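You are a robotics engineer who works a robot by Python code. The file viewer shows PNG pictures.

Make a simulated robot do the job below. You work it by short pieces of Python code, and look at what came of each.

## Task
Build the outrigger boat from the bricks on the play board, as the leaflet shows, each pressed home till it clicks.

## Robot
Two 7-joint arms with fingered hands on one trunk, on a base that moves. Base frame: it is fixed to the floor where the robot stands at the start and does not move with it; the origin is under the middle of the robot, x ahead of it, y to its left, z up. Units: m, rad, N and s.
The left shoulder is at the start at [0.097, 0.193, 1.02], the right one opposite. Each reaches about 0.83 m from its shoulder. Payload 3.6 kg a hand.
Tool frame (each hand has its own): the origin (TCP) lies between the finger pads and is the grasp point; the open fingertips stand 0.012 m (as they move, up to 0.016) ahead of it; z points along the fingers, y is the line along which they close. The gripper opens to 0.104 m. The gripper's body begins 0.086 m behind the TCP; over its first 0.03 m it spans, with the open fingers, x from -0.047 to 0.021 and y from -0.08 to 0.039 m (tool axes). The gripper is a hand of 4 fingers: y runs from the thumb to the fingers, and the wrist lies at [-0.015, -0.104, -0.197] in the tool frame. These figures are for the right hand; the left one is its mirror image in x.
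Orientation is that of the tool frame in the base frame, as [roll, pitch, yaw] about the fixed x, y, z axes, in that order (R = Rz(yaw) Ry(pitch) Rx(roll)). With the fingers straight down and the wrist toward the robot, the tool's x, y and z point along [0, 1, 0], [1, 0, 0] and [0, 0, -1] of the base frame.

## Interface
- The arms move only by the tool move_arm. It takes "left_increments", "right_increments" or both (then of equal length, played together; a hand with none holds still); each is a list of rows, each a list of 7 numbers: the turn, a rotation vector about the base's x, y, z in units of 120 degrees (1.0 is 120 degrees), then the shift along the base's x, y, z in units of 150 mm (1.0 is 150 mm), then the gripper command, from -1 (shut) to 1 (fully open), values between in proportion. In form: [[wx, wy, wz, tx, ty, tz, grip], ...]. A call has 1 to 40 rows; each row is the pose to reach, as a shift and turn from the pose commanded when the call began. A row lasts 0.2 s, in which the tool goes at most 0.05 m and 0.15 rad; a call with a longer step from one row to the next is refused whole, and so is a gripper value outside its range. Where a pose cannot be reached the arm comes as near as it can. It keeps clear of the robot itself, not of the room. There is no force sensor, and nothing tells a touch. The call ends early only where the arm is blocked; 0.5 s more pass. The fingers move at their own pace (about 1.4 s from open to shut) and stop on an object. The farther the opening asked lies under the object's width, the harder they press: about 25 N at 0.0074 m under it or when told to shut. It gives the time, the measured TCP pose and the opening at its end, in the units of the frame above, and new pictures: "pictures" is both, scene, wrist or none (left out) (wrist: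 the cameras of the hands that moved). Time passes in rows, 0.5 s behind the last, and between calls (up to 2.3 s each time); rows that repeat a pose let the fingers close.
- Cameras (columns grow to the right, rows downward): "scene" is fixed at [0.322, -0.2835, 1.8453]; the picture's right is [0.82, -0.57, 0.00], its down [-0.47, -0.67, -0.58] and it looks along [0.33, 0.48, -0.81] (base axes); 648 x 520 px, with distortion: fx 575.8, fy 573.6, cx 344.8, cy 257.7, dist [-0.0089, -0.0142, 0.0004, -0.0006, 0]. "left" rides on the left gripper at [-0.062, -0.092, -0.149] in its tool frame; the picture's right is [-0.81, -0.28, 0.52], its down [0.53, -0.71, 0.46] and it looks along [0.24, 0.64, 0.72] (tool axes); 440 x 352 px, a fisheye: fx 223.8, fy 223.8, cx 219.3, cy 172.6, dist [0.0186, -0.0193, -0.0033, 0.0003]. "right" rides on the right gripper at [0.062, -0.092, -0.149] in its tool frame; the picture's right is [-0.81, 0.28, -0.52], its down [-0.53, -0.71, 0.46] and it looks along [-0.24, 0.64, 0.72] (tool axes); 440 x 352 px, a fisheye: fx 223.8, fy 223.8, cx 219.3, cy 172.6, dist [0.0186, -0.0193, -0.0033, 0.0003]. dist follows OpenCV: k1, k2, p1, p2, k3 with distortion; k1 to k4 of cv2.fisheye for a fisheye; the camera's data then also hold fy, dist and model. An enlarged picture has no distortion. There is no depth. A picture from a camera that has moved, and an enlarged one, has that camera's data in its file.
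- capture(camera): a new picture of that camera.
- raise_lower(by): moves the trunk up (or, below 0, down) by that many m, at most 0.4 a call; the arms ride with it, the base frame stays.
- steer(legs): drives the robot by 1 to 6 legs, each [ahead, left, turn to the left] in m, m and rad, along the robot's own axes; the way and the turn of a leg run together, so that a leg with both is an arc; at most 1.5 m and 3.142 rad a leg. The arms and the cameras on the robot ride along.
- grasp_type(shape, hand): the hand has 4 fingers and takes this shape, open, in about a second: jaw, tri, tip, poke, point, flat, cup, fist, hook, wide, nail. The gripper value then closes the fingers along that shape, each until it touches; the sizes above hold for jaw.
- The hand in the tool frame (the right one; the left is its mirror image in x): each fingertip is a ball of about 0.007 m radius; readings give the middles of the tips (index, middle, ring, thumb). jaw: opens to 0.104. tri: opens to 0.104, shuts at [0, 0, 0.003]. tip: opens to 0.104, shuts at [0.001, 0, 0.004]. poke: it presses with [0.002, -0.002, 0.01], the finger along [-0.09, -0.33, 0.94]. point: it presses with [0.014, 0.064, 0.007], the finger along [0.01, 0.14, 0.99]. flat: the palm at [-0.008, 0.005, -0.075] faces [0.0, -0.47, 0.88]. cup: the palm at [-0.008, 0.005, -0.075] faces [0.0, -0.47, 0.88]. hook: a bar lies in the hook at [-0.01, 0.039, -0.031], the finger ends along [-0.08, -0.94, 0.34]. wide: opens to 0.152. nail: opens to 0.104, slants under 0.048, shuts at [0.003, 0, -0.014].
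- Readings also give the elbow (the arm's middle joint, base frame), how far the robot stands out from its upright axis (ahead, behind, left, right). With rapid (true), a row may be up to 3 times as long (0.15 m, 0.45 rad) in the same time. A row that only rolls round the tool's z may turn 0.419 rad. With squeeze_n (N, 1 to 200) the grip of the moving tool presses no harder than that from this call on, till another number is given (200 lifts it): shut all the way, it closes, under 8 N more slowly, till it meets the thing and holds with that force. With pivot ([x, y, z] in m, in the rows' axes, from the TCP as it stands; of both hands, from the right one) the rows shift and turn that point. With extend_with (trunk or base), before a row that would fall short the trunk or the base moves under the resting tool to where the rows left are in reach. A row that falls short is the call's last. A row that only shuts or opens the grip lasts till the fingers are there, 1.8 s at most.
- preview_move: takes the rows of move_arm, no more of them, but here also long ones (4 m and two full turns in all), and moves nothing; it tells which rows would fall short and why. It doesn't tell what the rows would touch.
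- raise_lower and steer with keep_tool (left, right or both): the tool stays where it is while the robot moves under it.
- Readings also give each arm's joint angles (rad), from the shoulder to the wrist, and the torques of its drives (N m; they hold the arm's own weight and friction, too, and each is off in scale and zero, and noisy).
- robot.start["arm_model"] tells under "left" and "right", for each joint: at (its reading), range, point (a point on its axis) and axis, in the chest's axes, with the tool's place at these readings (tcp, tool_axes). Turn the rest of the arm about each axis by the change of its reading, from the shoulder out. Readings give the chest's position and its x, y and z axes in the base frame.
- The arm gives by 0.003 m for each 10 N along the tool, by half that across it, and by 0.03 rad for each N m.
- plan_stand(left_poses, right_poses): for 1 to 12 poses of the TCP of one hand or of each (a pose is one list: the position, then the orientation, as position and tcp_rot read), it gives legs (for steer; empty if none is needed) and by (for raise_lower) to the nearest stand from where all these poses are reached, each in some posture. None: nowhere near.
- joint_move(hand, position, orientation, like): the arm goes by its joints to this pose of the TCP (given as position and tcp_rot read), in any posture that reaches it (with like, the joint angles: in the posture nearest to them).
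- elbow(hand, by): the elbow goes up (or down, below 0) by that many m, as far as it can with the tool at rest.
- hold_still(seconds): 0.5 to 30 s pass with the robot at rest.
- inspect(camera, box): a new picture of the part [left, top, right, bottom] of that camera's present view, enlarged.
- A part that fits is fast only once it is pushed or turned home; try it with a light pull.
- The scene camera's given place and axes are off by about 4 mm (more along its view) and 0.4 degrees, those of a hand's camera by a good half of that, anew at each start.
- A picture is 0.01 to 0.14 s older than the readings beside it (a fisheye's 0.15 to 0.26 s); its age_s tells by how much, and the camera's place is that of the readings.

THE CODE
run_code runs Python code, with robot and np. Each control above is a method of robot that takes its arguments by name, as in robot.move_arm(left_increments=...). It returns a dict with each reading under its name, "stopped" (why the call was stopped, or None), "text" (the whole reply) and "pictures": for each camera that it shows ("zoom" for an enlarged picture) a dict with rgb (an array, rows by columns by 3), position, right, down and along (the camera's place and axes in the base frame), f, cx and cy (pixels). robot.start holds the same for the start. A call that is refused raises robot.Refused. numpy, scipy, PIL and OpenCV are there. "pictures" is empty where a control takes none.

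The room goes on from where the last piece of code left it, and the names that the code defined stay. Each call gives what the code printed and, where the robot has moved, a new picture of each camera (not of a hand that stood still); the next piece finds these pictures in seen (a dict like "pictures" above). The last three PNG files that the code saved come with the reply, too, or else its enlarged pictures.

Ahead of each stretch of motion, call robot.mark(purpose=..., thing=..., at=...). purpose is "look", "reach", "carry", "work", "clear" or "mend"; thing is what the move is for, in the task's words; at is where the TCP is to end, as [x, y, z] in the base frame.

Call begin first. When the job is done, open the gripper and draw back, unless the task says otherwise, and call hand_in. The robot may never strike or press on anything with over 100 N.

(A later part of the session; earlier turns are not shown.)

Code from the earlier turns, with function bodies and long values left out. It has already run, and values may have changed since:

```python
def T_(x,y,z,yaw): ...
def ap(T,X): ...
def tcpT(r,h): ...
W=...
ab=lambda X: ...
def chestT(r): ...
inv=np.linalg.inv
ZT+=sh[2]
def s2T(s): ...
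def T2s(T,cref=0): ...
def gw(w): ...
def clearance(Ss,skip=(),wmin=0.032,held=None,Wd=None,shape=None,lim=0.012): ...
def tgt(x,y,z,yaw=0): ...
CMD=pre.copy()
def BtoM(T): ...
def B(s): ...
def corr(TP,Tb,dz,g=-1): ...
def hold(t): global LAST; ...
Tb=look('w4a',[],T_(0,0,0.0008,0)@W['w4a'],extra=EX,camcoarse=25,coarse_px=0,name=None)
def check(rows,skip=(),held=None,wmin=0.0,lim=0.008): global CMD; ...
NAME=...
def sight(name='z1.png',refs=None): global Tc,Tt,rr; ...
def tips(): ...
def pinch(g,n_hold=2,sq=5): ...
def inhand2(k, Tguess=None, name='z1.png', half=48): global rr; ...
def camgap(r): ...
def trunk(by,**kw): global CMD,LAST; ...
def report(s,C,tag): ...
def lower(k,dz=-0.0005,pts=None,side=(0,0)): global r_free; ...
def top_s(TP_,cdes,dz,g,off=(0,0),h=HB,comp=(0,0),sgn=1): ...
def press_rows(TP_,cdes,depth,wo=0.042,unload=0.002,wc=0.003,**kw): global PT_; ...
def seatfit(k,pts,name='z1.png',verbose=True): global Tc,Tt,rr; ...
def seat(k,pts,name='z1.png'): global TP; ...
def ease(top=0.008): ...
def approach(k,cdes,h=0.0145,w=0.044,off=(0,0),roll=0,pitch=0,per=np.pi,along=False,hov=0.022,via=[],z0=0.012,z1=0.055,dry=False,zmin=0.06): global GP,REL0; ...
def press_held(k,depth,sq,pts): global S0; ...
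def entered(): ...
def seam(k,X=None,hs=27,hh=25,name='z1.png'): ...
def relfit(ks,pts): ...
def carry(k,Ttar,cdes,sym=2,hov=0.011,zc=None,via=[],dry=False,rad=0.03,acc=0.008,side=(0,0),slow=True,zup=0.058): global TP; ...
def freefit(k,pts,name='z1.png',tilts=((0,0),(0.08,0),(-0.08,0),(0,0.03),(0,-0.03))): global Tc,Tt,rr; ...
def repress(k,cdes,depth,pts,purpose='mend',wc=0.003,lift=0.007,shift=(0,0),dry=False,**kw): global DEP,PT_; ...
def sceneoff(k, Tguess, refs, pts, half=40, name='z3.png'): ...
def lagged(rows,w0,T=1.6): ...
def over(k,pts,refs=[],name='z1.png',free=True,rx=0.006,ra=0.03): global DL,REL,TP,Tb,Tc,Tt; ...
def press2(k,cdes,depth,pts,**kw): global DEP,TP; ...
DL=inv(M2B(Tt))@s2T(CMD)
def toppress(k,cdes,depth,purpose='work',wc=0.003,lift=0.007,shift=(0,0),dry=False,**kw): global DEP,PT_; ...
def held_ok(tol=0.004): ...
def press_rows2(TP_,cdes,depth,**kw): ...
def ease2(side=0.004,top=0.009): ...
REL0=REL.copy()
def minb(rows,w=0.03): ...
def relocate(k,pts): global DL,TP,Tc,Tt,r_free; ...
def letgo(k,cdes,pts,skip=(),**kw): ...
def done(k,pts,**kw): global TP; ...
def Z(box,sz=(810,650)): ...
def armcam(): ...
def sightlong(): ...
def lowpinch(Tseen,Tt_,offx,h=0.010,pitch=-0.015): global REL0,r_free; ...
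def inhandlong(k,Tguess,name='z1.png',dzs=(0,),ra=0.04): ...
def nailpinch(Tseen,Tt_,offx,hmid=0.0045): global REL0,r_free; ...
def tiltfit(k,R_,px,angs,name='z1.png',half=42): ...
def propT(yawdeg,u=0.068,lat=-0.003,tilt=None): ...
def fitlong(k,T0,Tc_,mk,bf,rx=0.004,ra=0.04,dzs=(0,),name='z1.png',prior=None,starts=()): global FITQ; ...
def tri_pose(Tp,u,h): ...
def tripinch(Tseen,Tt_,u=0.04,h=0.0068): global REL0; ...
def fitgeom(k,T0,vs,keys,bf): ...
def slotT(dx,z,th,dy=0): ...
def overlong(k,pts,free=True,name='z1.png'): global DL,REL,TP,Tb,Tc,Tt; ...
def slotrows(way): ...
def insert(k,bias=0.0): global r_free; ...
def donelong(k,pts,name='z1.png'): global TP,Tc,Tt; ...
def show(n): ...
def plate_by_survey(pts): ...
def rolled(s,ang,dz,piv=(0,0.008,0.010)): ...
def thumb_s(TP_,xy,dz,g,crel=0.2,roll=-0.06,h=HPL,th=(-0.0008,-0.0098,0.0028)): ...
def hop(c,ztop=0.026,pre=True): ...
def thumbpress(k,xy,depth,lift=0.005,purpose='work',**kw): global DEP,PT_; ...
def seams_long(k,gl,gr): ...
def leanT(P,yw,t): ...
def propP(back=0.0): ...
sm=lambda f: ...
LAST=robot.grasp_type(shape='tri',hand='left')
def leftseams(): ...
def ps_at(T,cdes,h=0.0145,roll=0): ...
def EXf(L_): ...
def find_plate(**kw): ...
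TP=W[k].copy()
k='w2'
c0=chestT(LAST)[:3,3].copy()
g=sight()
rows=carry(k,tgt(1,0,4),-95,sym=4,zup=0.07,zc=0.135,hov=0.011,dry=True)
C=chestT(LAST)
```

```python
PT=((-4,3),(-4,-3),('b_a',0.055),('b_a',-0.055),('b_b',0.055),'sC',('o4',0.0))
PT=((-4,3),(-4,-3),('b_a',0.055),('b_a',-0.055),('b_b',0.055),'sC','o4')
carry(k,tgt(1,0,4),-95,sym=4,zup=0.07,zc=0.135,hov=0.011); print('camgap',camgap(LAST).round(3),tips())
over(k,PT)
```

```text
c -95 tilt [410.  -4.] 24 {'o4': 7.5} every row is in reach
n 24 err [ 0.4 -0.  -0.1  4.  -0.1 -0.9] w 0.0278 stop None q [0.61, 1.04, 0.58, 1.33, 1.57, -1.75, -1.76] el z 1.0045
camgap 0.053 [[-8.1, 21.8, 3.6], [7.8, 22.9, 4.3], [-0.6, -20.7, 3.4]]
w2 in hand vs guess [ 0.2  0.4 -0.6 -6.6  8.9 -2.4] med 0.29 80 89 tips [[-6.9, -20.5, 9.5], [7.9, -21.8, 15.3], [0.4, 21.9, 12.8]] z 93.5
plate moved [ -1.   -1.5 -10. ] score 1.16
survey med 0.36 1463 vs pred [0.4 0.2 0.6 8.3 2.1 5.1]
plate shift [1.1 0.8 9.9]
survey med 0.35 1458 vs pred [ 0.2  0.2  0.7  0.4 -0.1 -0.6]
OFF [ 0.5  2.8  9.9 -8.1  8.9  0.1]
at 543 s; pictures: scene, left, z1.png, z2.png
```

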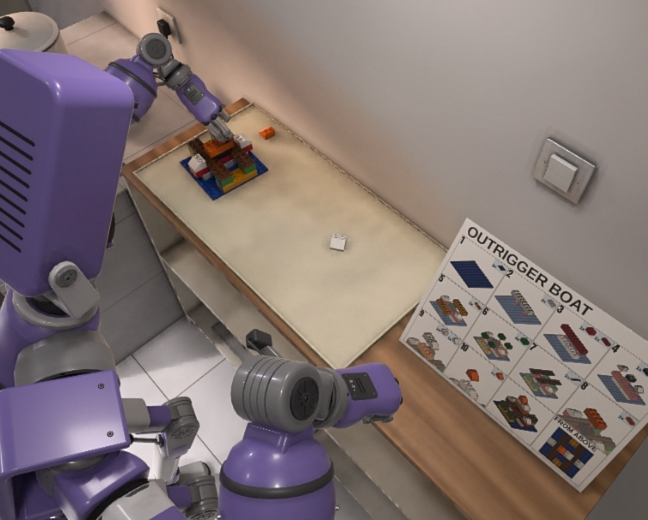

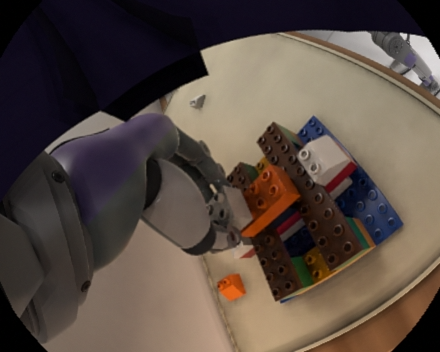

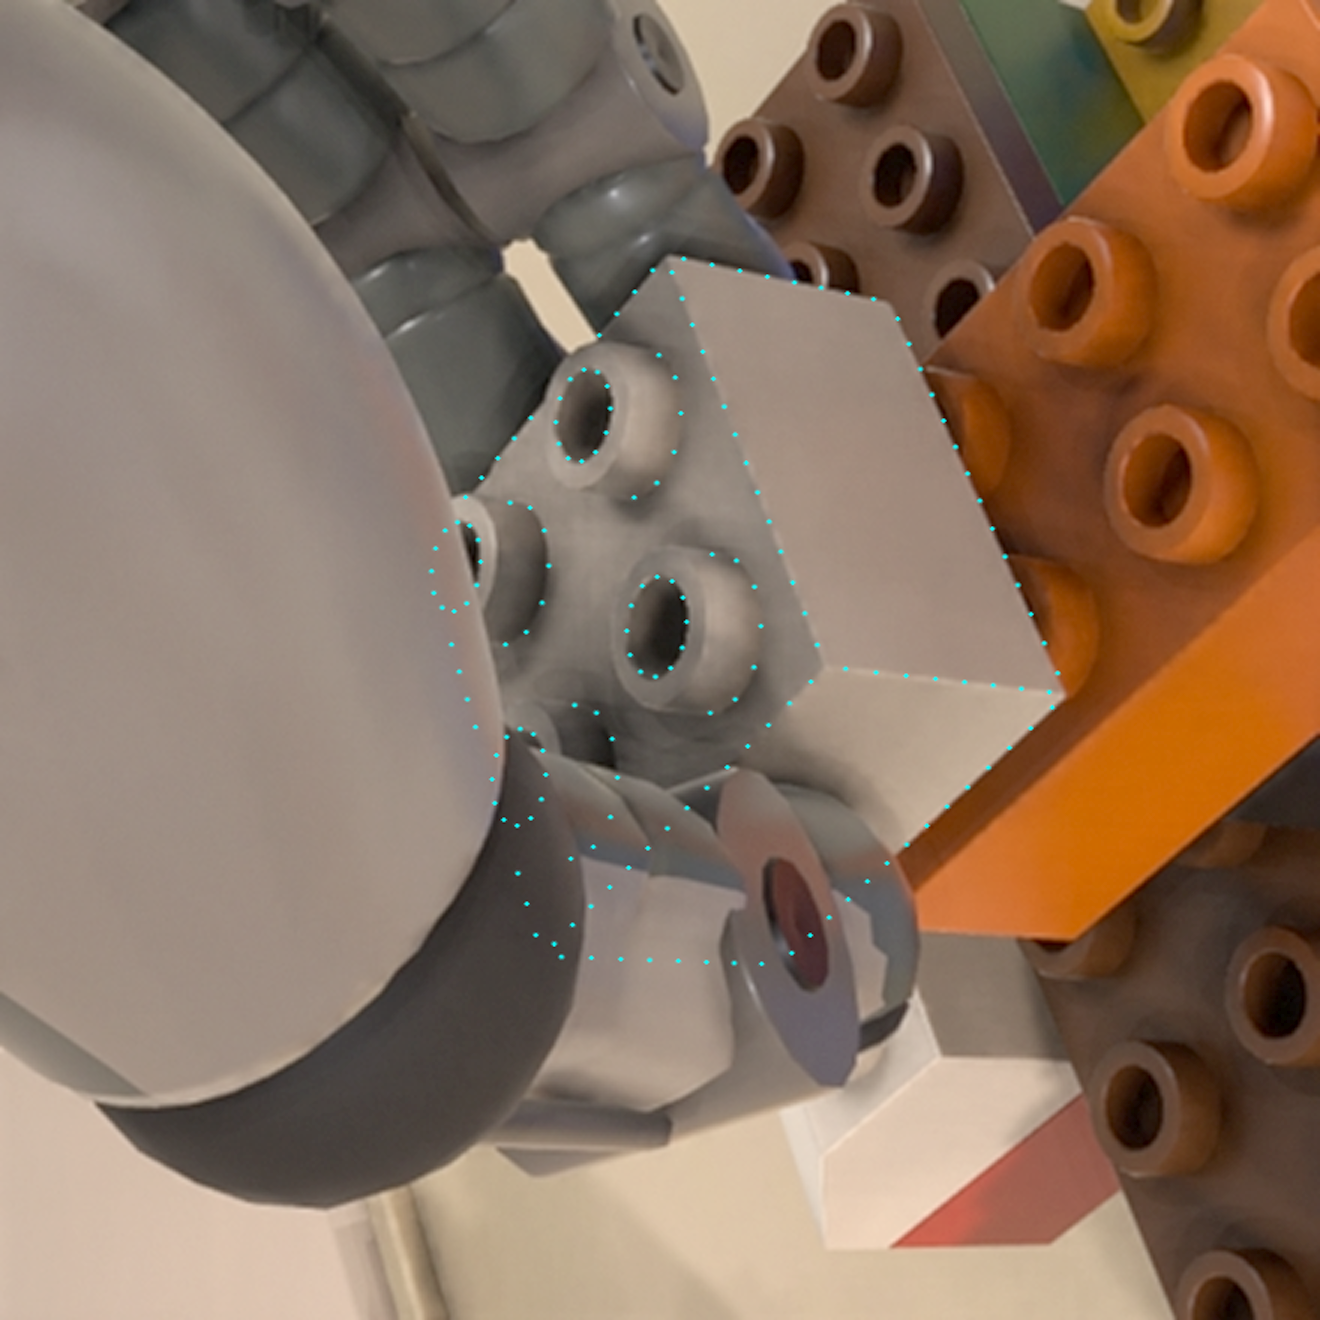

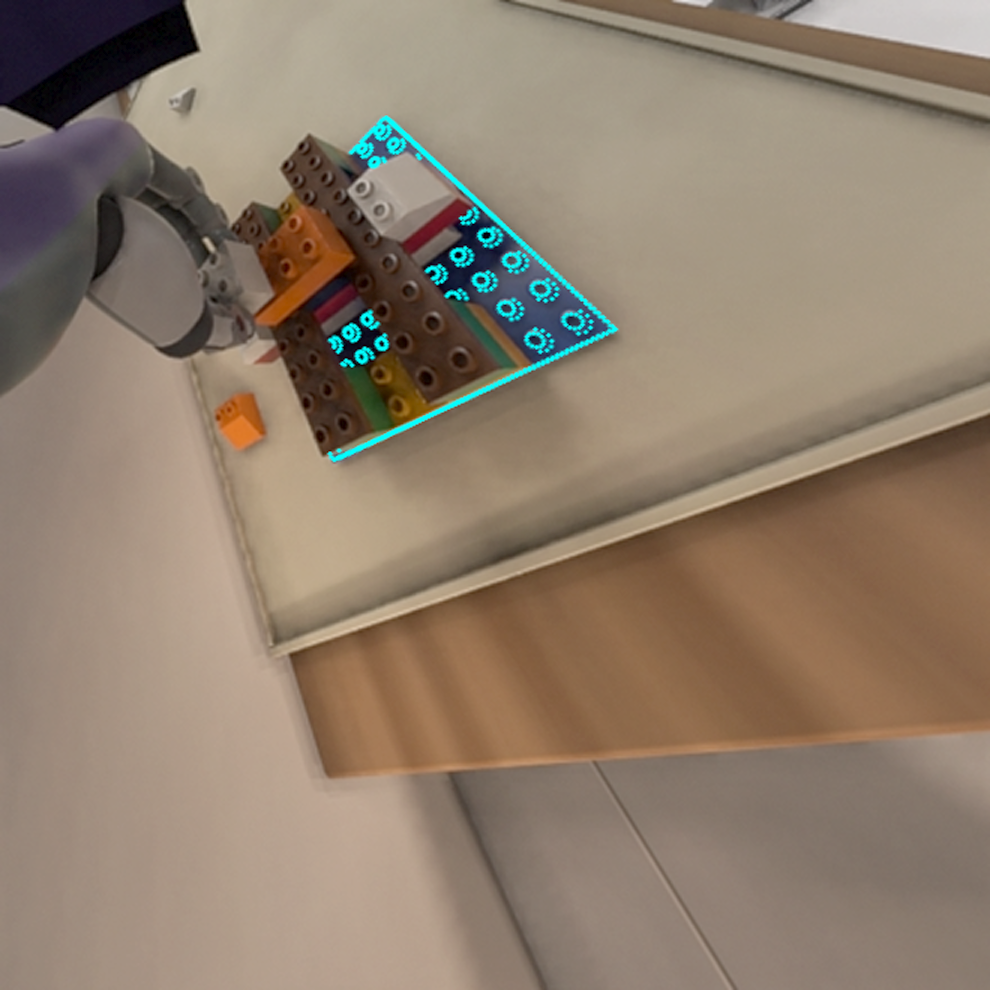

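```python
robot.mark(purpose='carry',thing=NAME[k],at=[float(v) for v in corr(TP,Tb,0)[:3]])
r=robot.elbow(hand='left',by=0.14); LAST=r; print(r['stopped'],np.round(r['left_joint angles'],2),r['left_elbow'],((T2s(tcpT(r,'left'),CMD[3])-CMD)*1e3).round(1),'camgap',camgap(LAST).round(3))
hold(0.5) if np.abs((T2s(tcpT(r,'left'),CMD[3])-CMD)[:3]).max()>0.002 else None
over(k,PT)
```

```text
None [-0.91  1.47  1.3   1.33  2.33 -1.21 -1.98] [0.3135, 0.7509, 1.141] [ 0.5 -0.1 -0.4  4.  -0.1 -0.9] camgap 0.081
w2 in hand vs guess [-0.3  0.2  0.1  1.8  2.   1.5] med 0.32 82 91 tips [[-7.7, -21.8, 8.9], [9.4, -21.1, 16.5], [0.6, 21.8, 12.7]] z 93.4
plate moved [ 1.   1.5 20. ] score 1.15
survey med 0.34 1446 vs pred [ -0.5  -1.2   0.3 -15.3  -5.7 -10.6]
plate shift [ -2.1  -0.1 -19.4]
survey med 0.38 1466 vs pred [-0.3  0.1 -0.9  0.6  0.3 -1. ]
OFF [ 0.8  2.3 11.  -6.3 11.4  0.5]
at 546 s; pictures: scene, z1.png, z2.png
```

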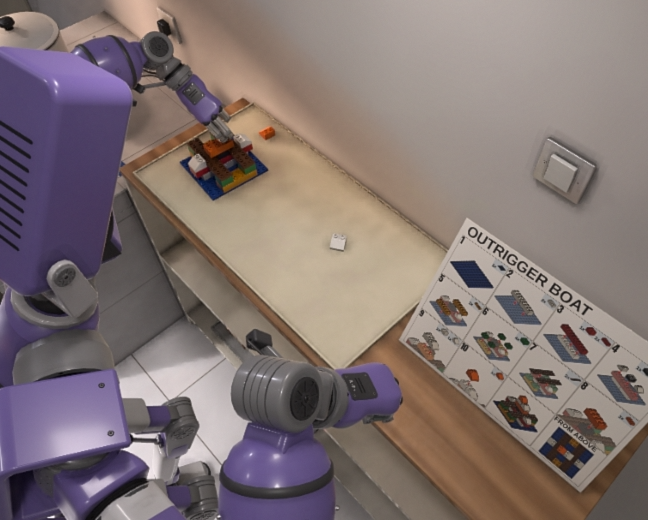

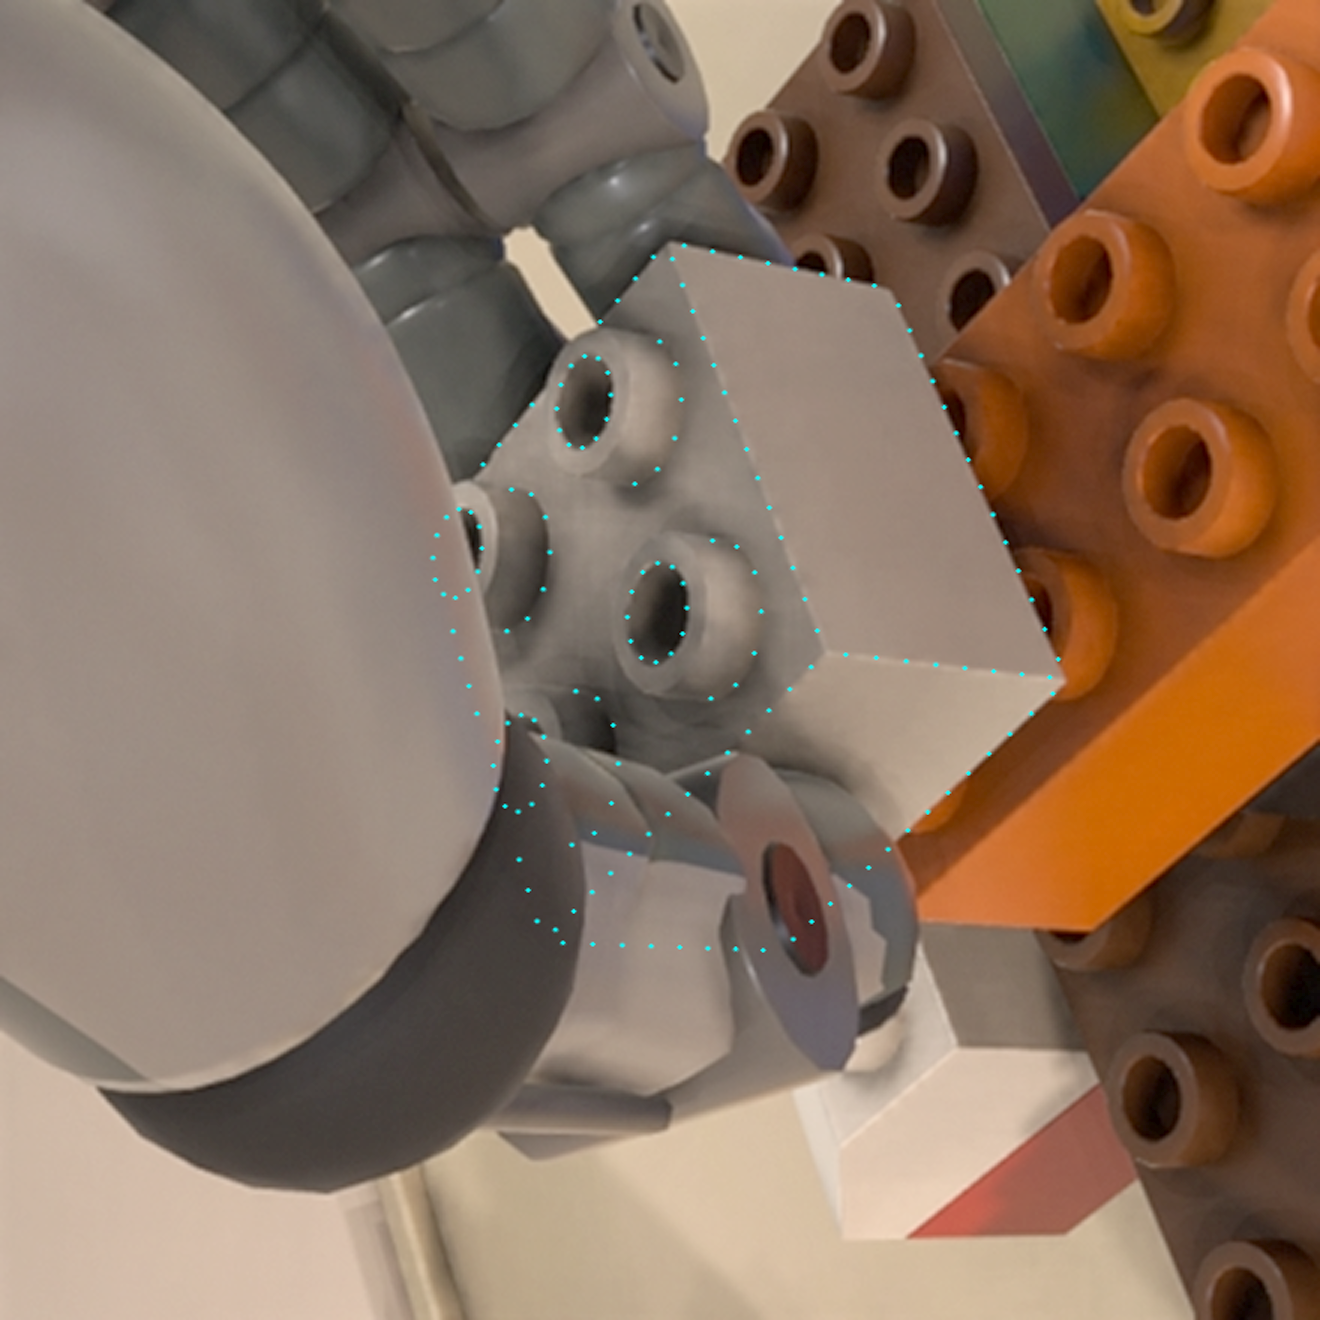

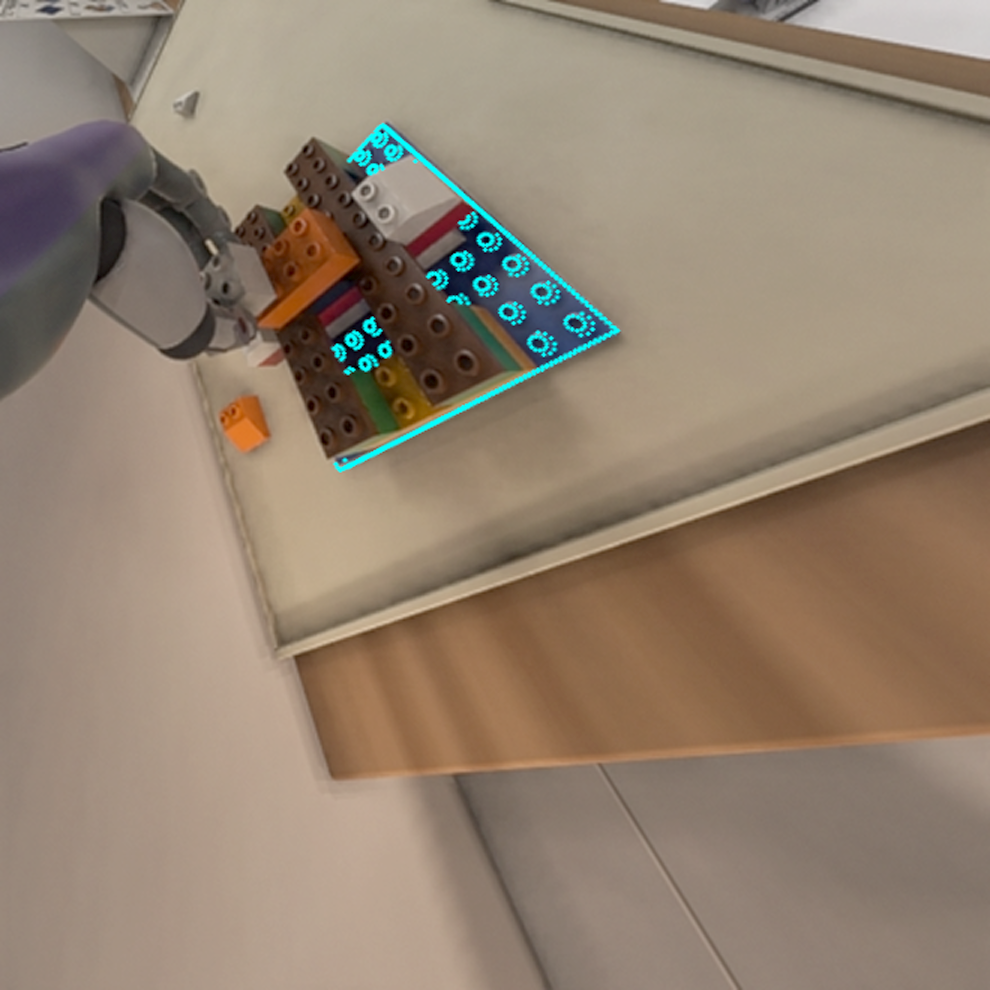

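```python
lower(k,dz=0.001,pts=PT); print(entered())
```

```text
n 7 err [ 0.1 -0.4  2.   2.4 -0.5 -0.8] w 0.0284 stop None q [-0.76, 1.46, 1.16, 1.35, 2.3, -1.18, -1.98] el z 1.1351
F [-2.2  1.6  5.1] [[-9.7, 21.5, 3.8], [9.3, 22.3, 3.0], [0.1, -20.0, 3.0]]
w2 in hand vs guess [ 0.4 -0.3  0.9 -3.   8.3 -0.5] med 0.25 69 84 tips [[-8.5, -20.0, 7.5], [8.4, -21.0, 16.1], [0.6, 21.4, 12.5]] z 84.9
survey med 0.28 1419 vs pred [ 0.9  0.8 -2.4 -1.  -2.2  0.8]
OFF [ 0.2 -0.5  2.7 -2.9  8.1 -0.9]
along the view [-0.2 -0.2  3.1]
True
at 548 s; pictures: scene, left, z1.png
```

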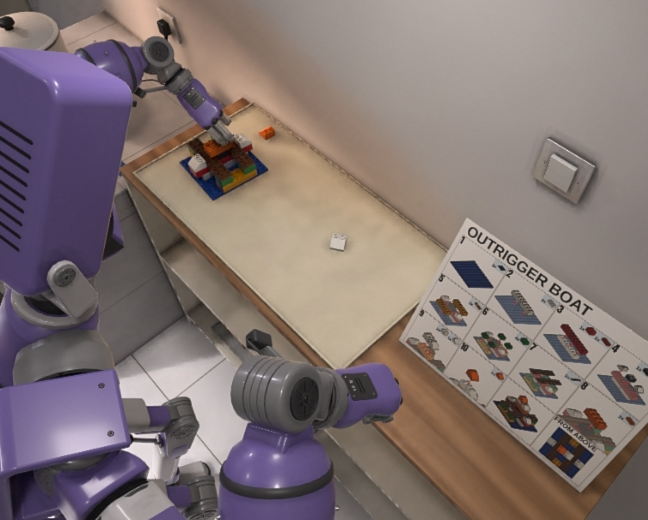

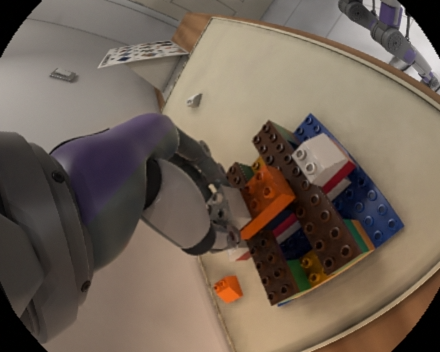

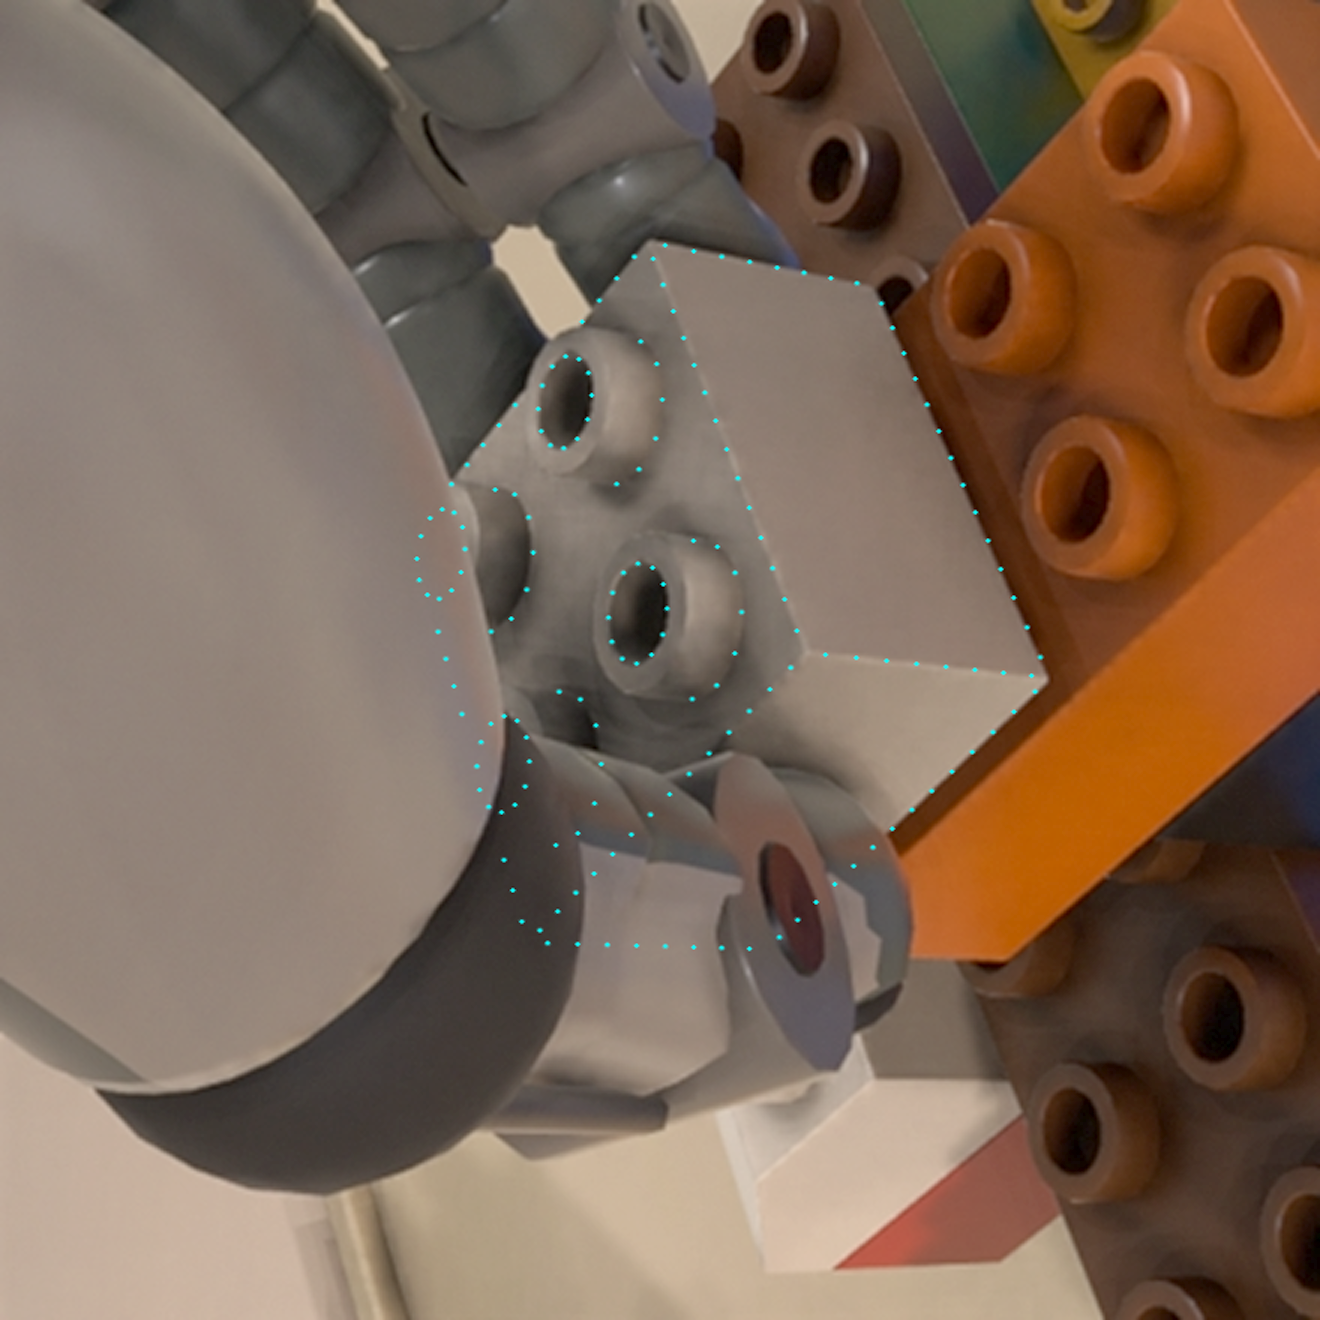

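```python
rows=press_rows2(TP,-95,0.0115,unload=0.002,sgn=1); top=PT_(0.009,rows[-1][6])
i=[j for j,r_ in enumerate(rows) if np.abs(r_-top).max()<1e-9][-1]
Wd=dict(W); Wd[k]=T_(0,0,0.003,0)@TP; lg=lagged(rows[:i+1],LAST['left_width'])
print([clearance([np.r_[T2s(BtoM(s2T(s)),s[3]),s[6]]],wmin=0,Wd=Wd,lim=0.008) for s in lg[1:]])
print(check(rows)[2])
```

```text
[{'w2': 3.5}, {'w2': 3.5}, {'w2': 8.0}, {}, {'w2': 7.3}, {'w2': 4.2}, {'w2': 3.9}, {'w2': 4.6}, {'w2': 5.2}, {'w2': 5.1}]
every row is in reach
at 548 s; pictures: scene
```

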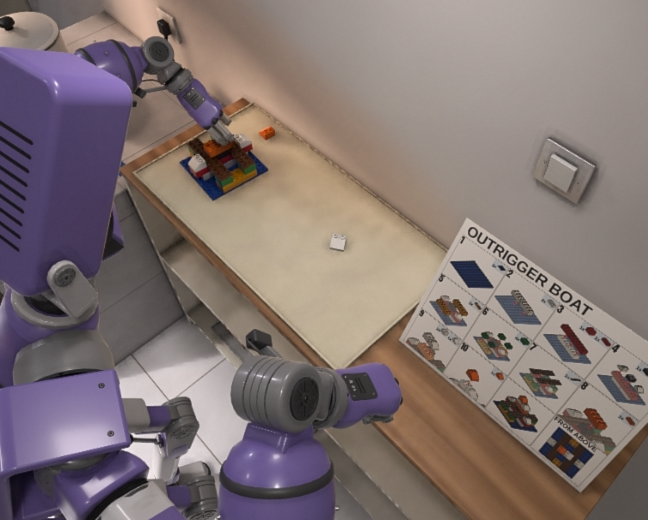

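```python
letgo(k,-95,PT,skip=['o4'],unload=0.002,sgn=1); print('camgap',camgap(LAST).round(3))
T=freefit(k,PT)
```

```text
12 {} every row is in reach
n 12 err [-0.9  0.9  1.4 -0.4 -2.7 -4.3] w 0.0035 stop None q [-0.75, 1.66, 1.16, 1.1, 2.29, -1.45, -1.54] el z 1.1523
plate moved [ 0.7 -2.  10. ] score 1.19
survey med 0.3 1236 vs pred [ 0.9 -0.4  0.5 -4.1 -6.  -8.1]
plate shift [ -0.1   0.  -10.7]
survey med 0.29 1232 vs pred [ 0.3  0.5  0.4  1.2 -0.8 -0.3]
DL [ 0.4 -0.4  0.1  5.   5.2 -1. ] tips [[-10.3, -8.9, 39.5], [7.2, -6.3, 39.5], [-5.4, 3.9, 39.8]]
camgap 0.055
survey med 0.29 1231 vs pred [ 0.3  0.5  0.4  1.3 -0.8 -0.2]
w2 FREE [-0.1  0.1  3.3  2.8 -5.2 -0.7] 71 80 tips(plate axes) [[-10.3, -8.9, 39.5], [7.2, -6.3, 39.5], [-5.4, 3.9, 39.8]]
at 551 s; pictures: scene, left, z2.png, z1.png
```

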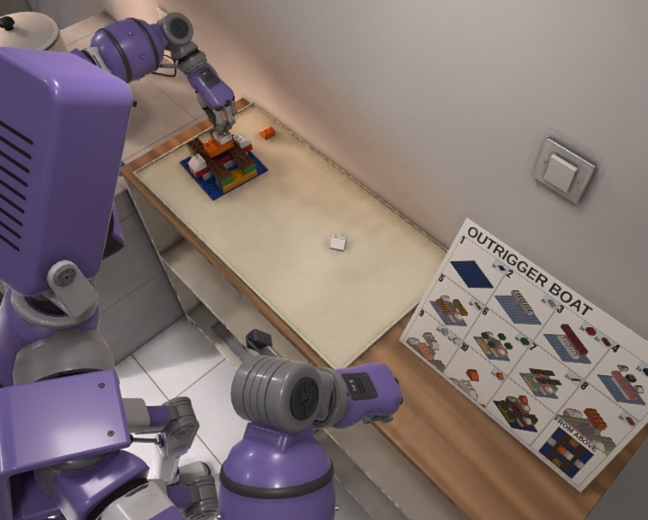

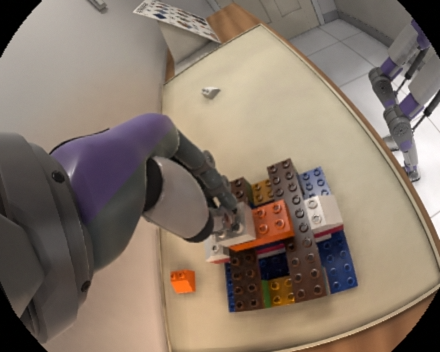

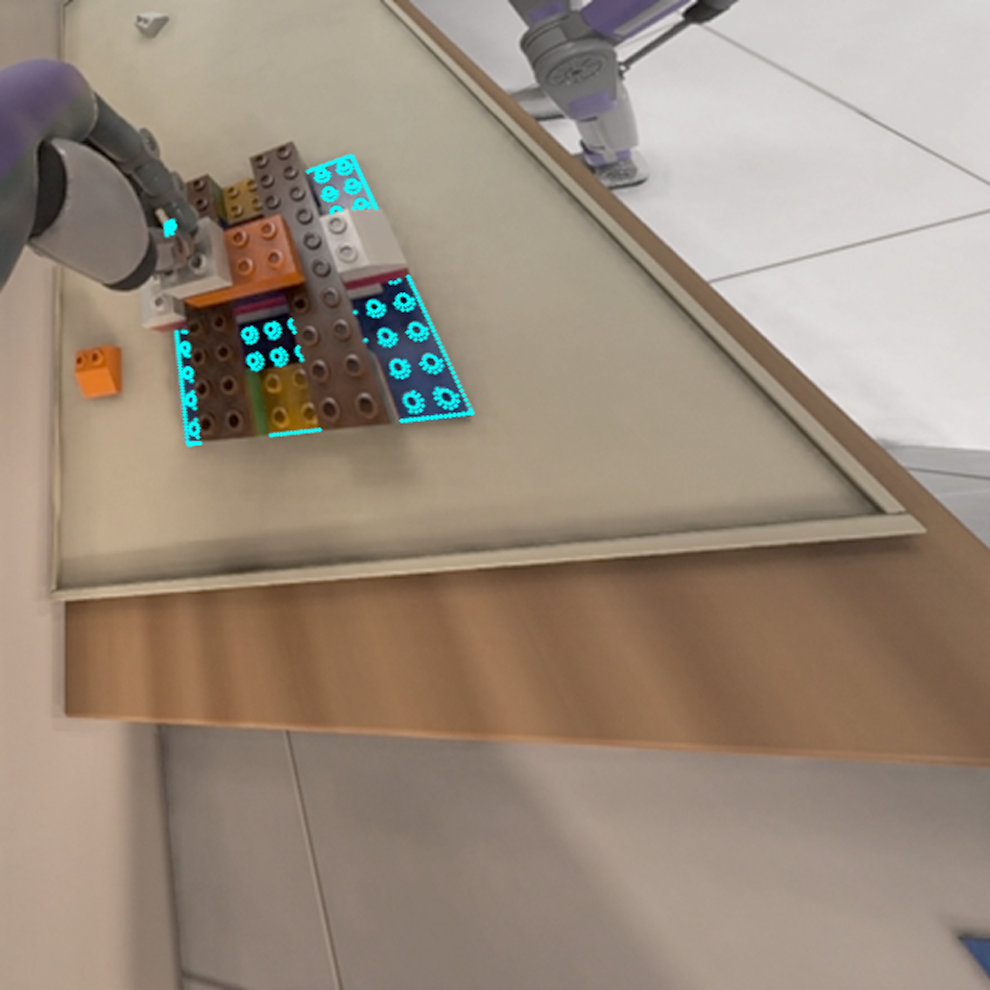

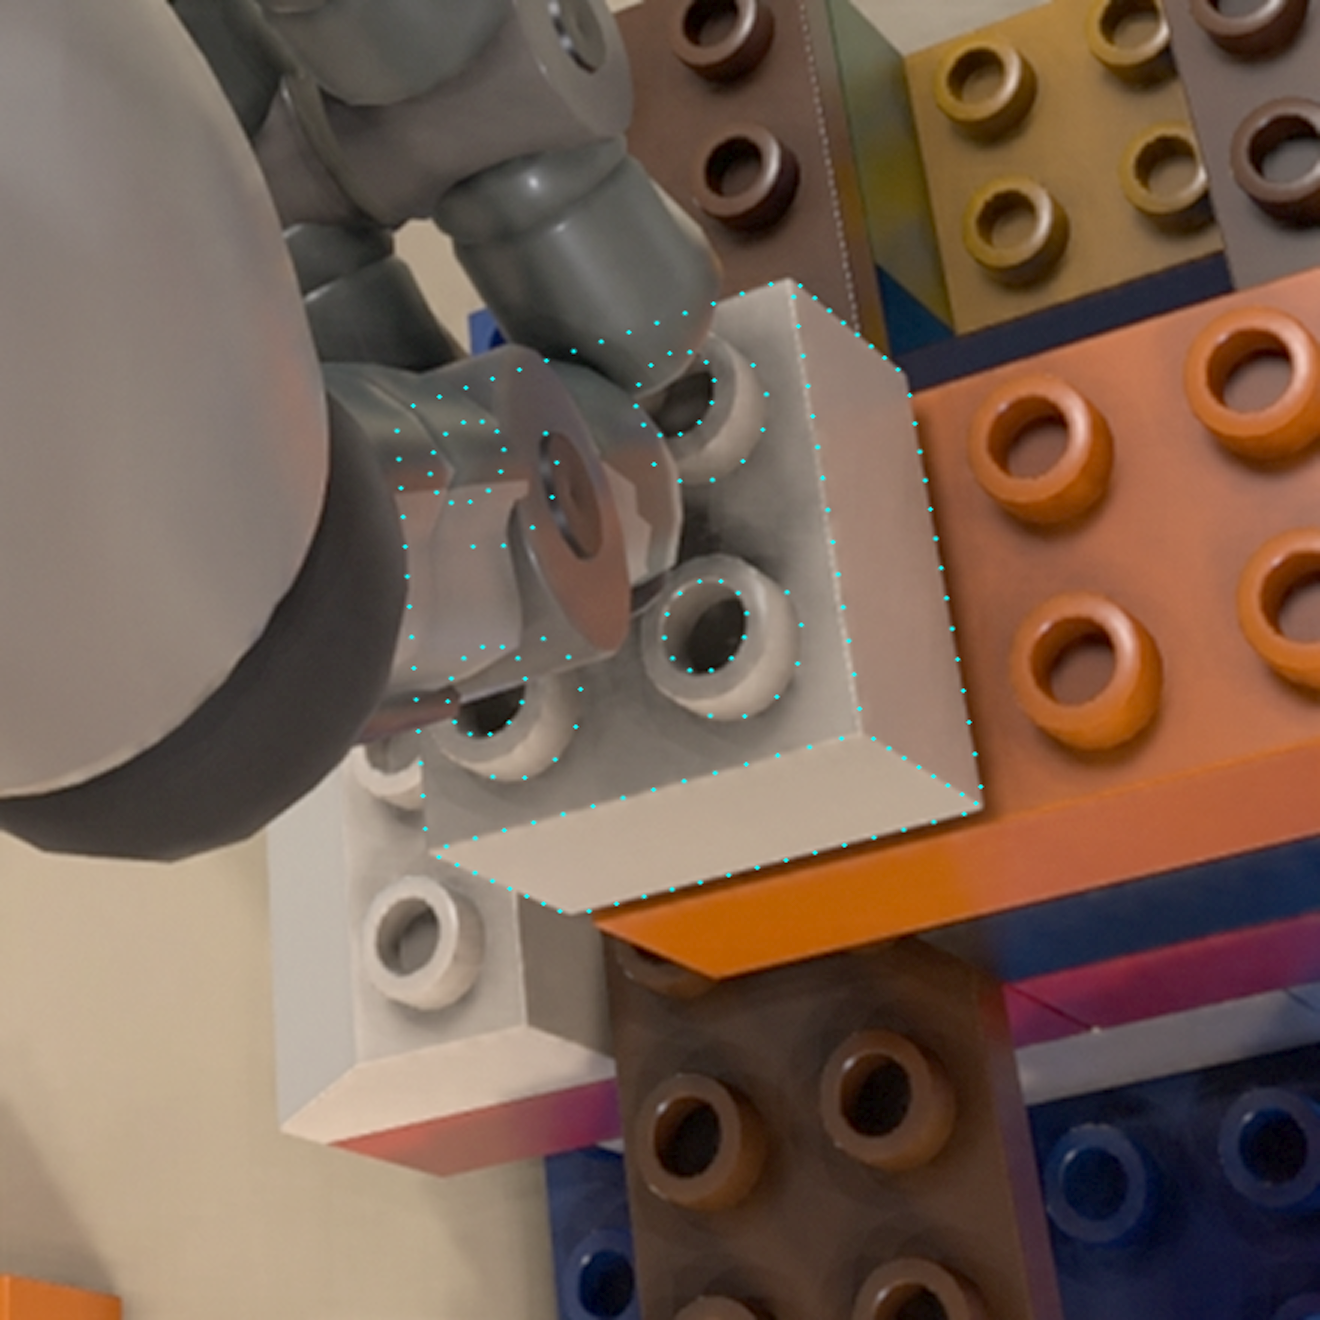

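```python
s=top_s(TP,-95,0.0,gw(0.003),sgn=1); Tm=BtoM(s2T(s)@inv(DL)); tp=((ap(Tm,np.array(LAST['left_fingertips']))-TP[:3,3])@W['plate'][:3,:3])[[0,1,3],:2]
e=np.array([[-.008,-.008],[.008,-.008],[-.008,.008]])-tp; sh_=(e[0]+e[1]+2*e[2])/4; print((tp*1e3).round(1).tolist(),(sh_*1e3).round(1),tips())
toppress(k,-95,0.0115,sgn=1,shift=tuple(np.clip(sh_,-0.0025,0.0025)))
T=done(k,PT)
```

```text
[[-9.8, -8.1], [7.8, -5.4], [-4.8, 4.7]] [-1.1  1. ] [[-8.1, 6.7, 3.0], [9.6, 8.0, 2.9], [-0.4, -4.7, 2.6]]
(8, {'o4': 7.2}, 'every row is in reach')
n 8 err [  1.2  -2.6  11.9  -3.    4.6 -13.6] w 0.0034 stop None q [-0.76, 1.66, 1.14, 1.09, 2.32, -1.42, -1.57] el z 1.1516
F [-0.3  1.4 22.9] [[-7.6, 5.7, 2.4], [8.6, 8.5, 3.2], [0.3, -10.4, 3.7]]
plate moved [ 1.  -0.8 10. ] score 1.20
survey med 0.33 1218 vs pred [ 1.3 -0.3  0.8 -5.2 -6.6 -7.8]
plate shift [ -0.   -0.3 -11.3]
survey med 0.33 1219 vs pred [ 0.6  0.5  0.9  1.  -1.5  0.1]
w2 FREE [-0.5  0.7  2.  -2.6 -5.   4.3] 43 57 tips(plate axes) [[-9.8, -7.7, 30.9], [6.6, -6.8, 30.3], [-5.7, 9.8, 29.5]]
at 553 s; pictures: scene, left, z2.png, z1.png
```

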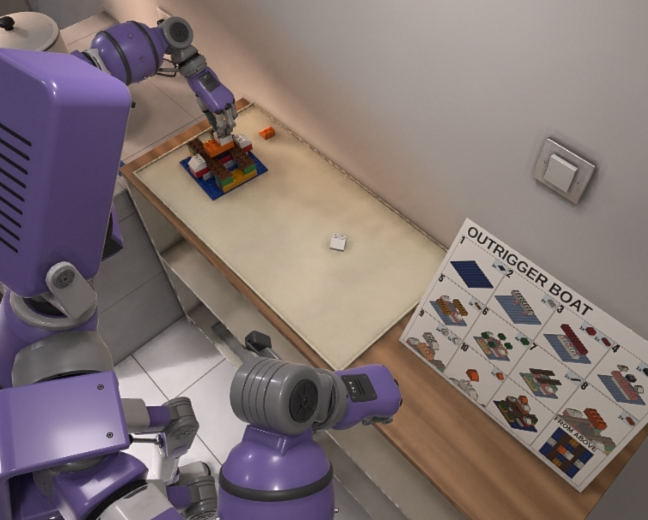

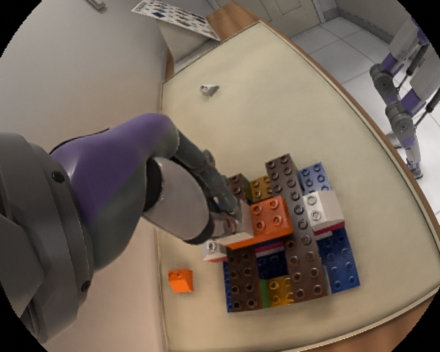

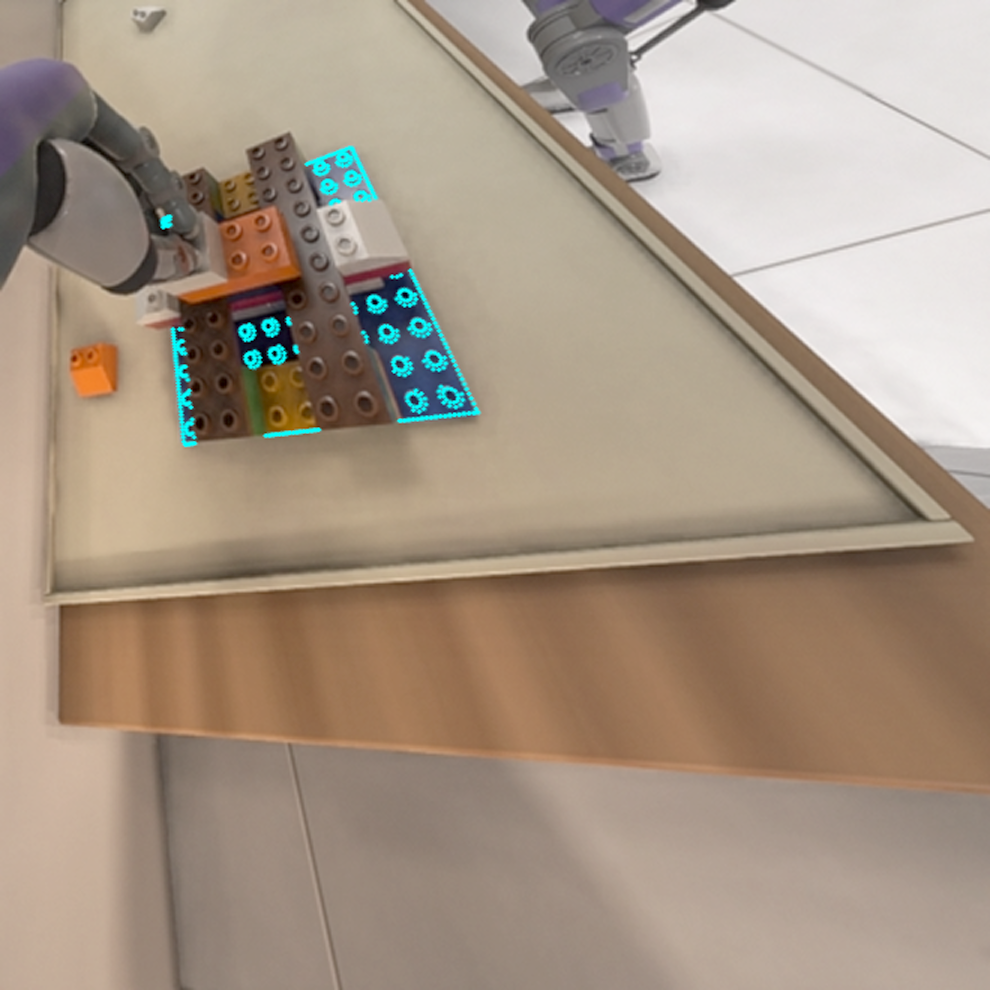

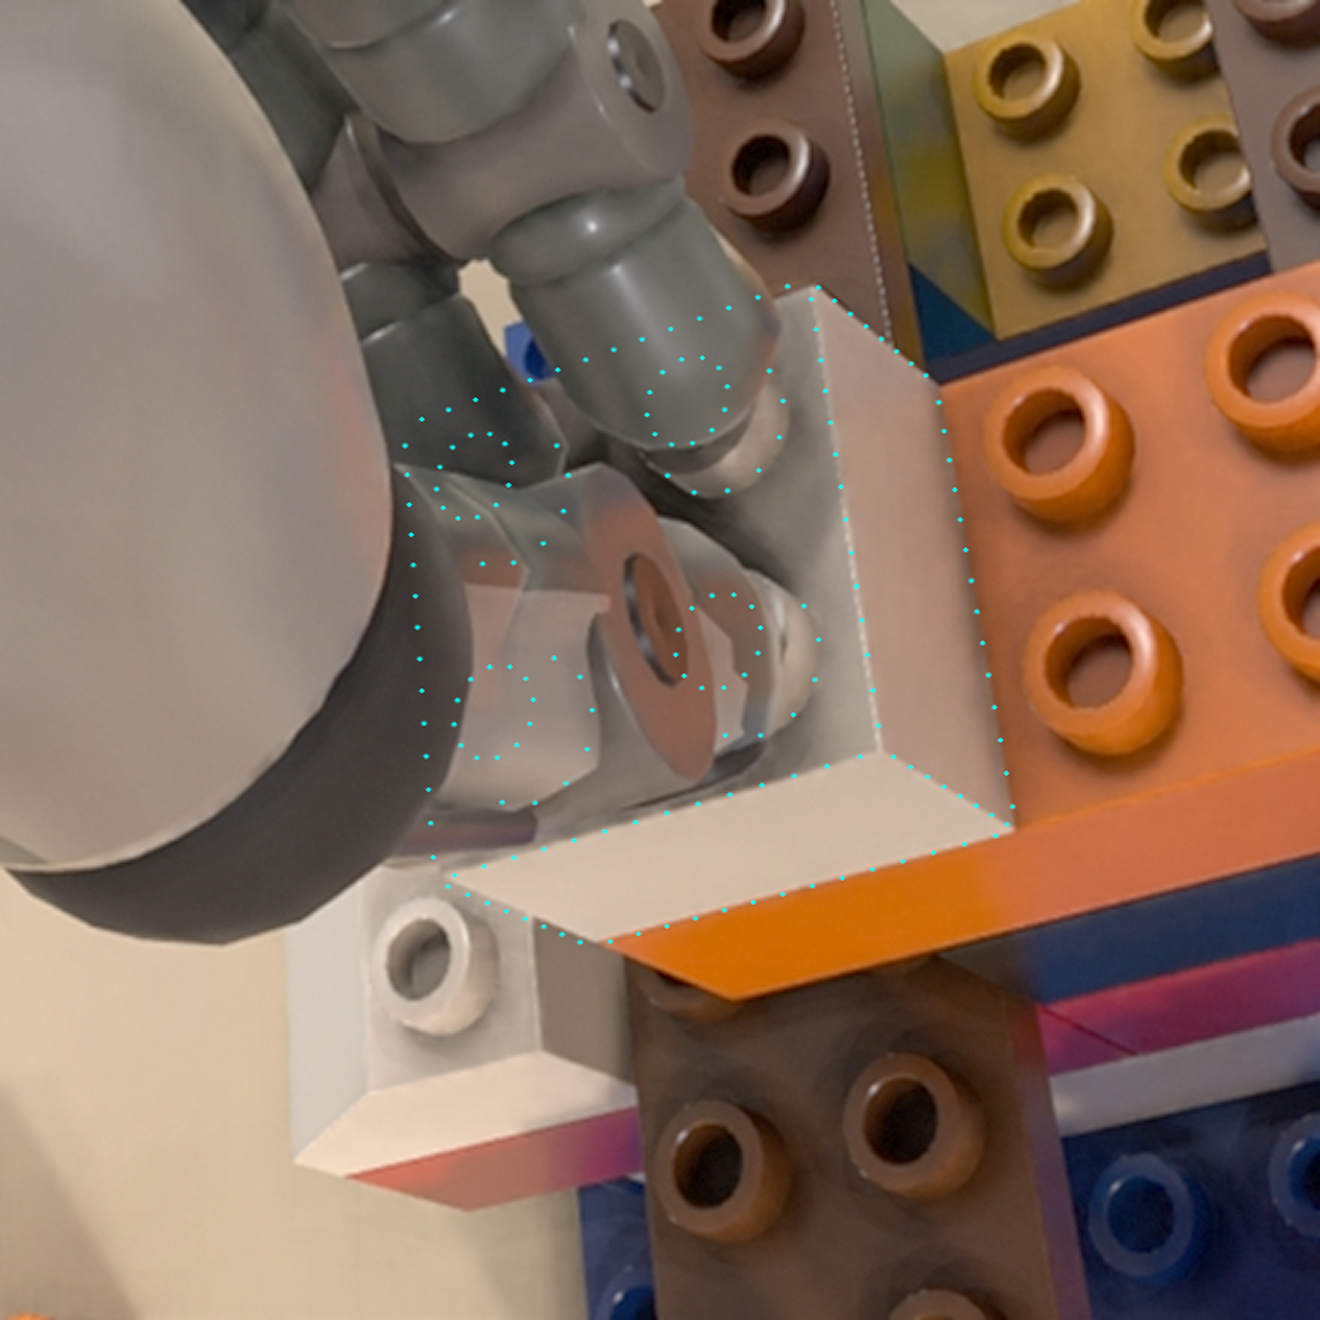

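```python
seam(k,X=W[k][:3,3]+W['plate'][:3,:3]@[-0.006,0,0.0],hs=20,hh=28)
```

```text
at 553 s; pictures: z1.png
```

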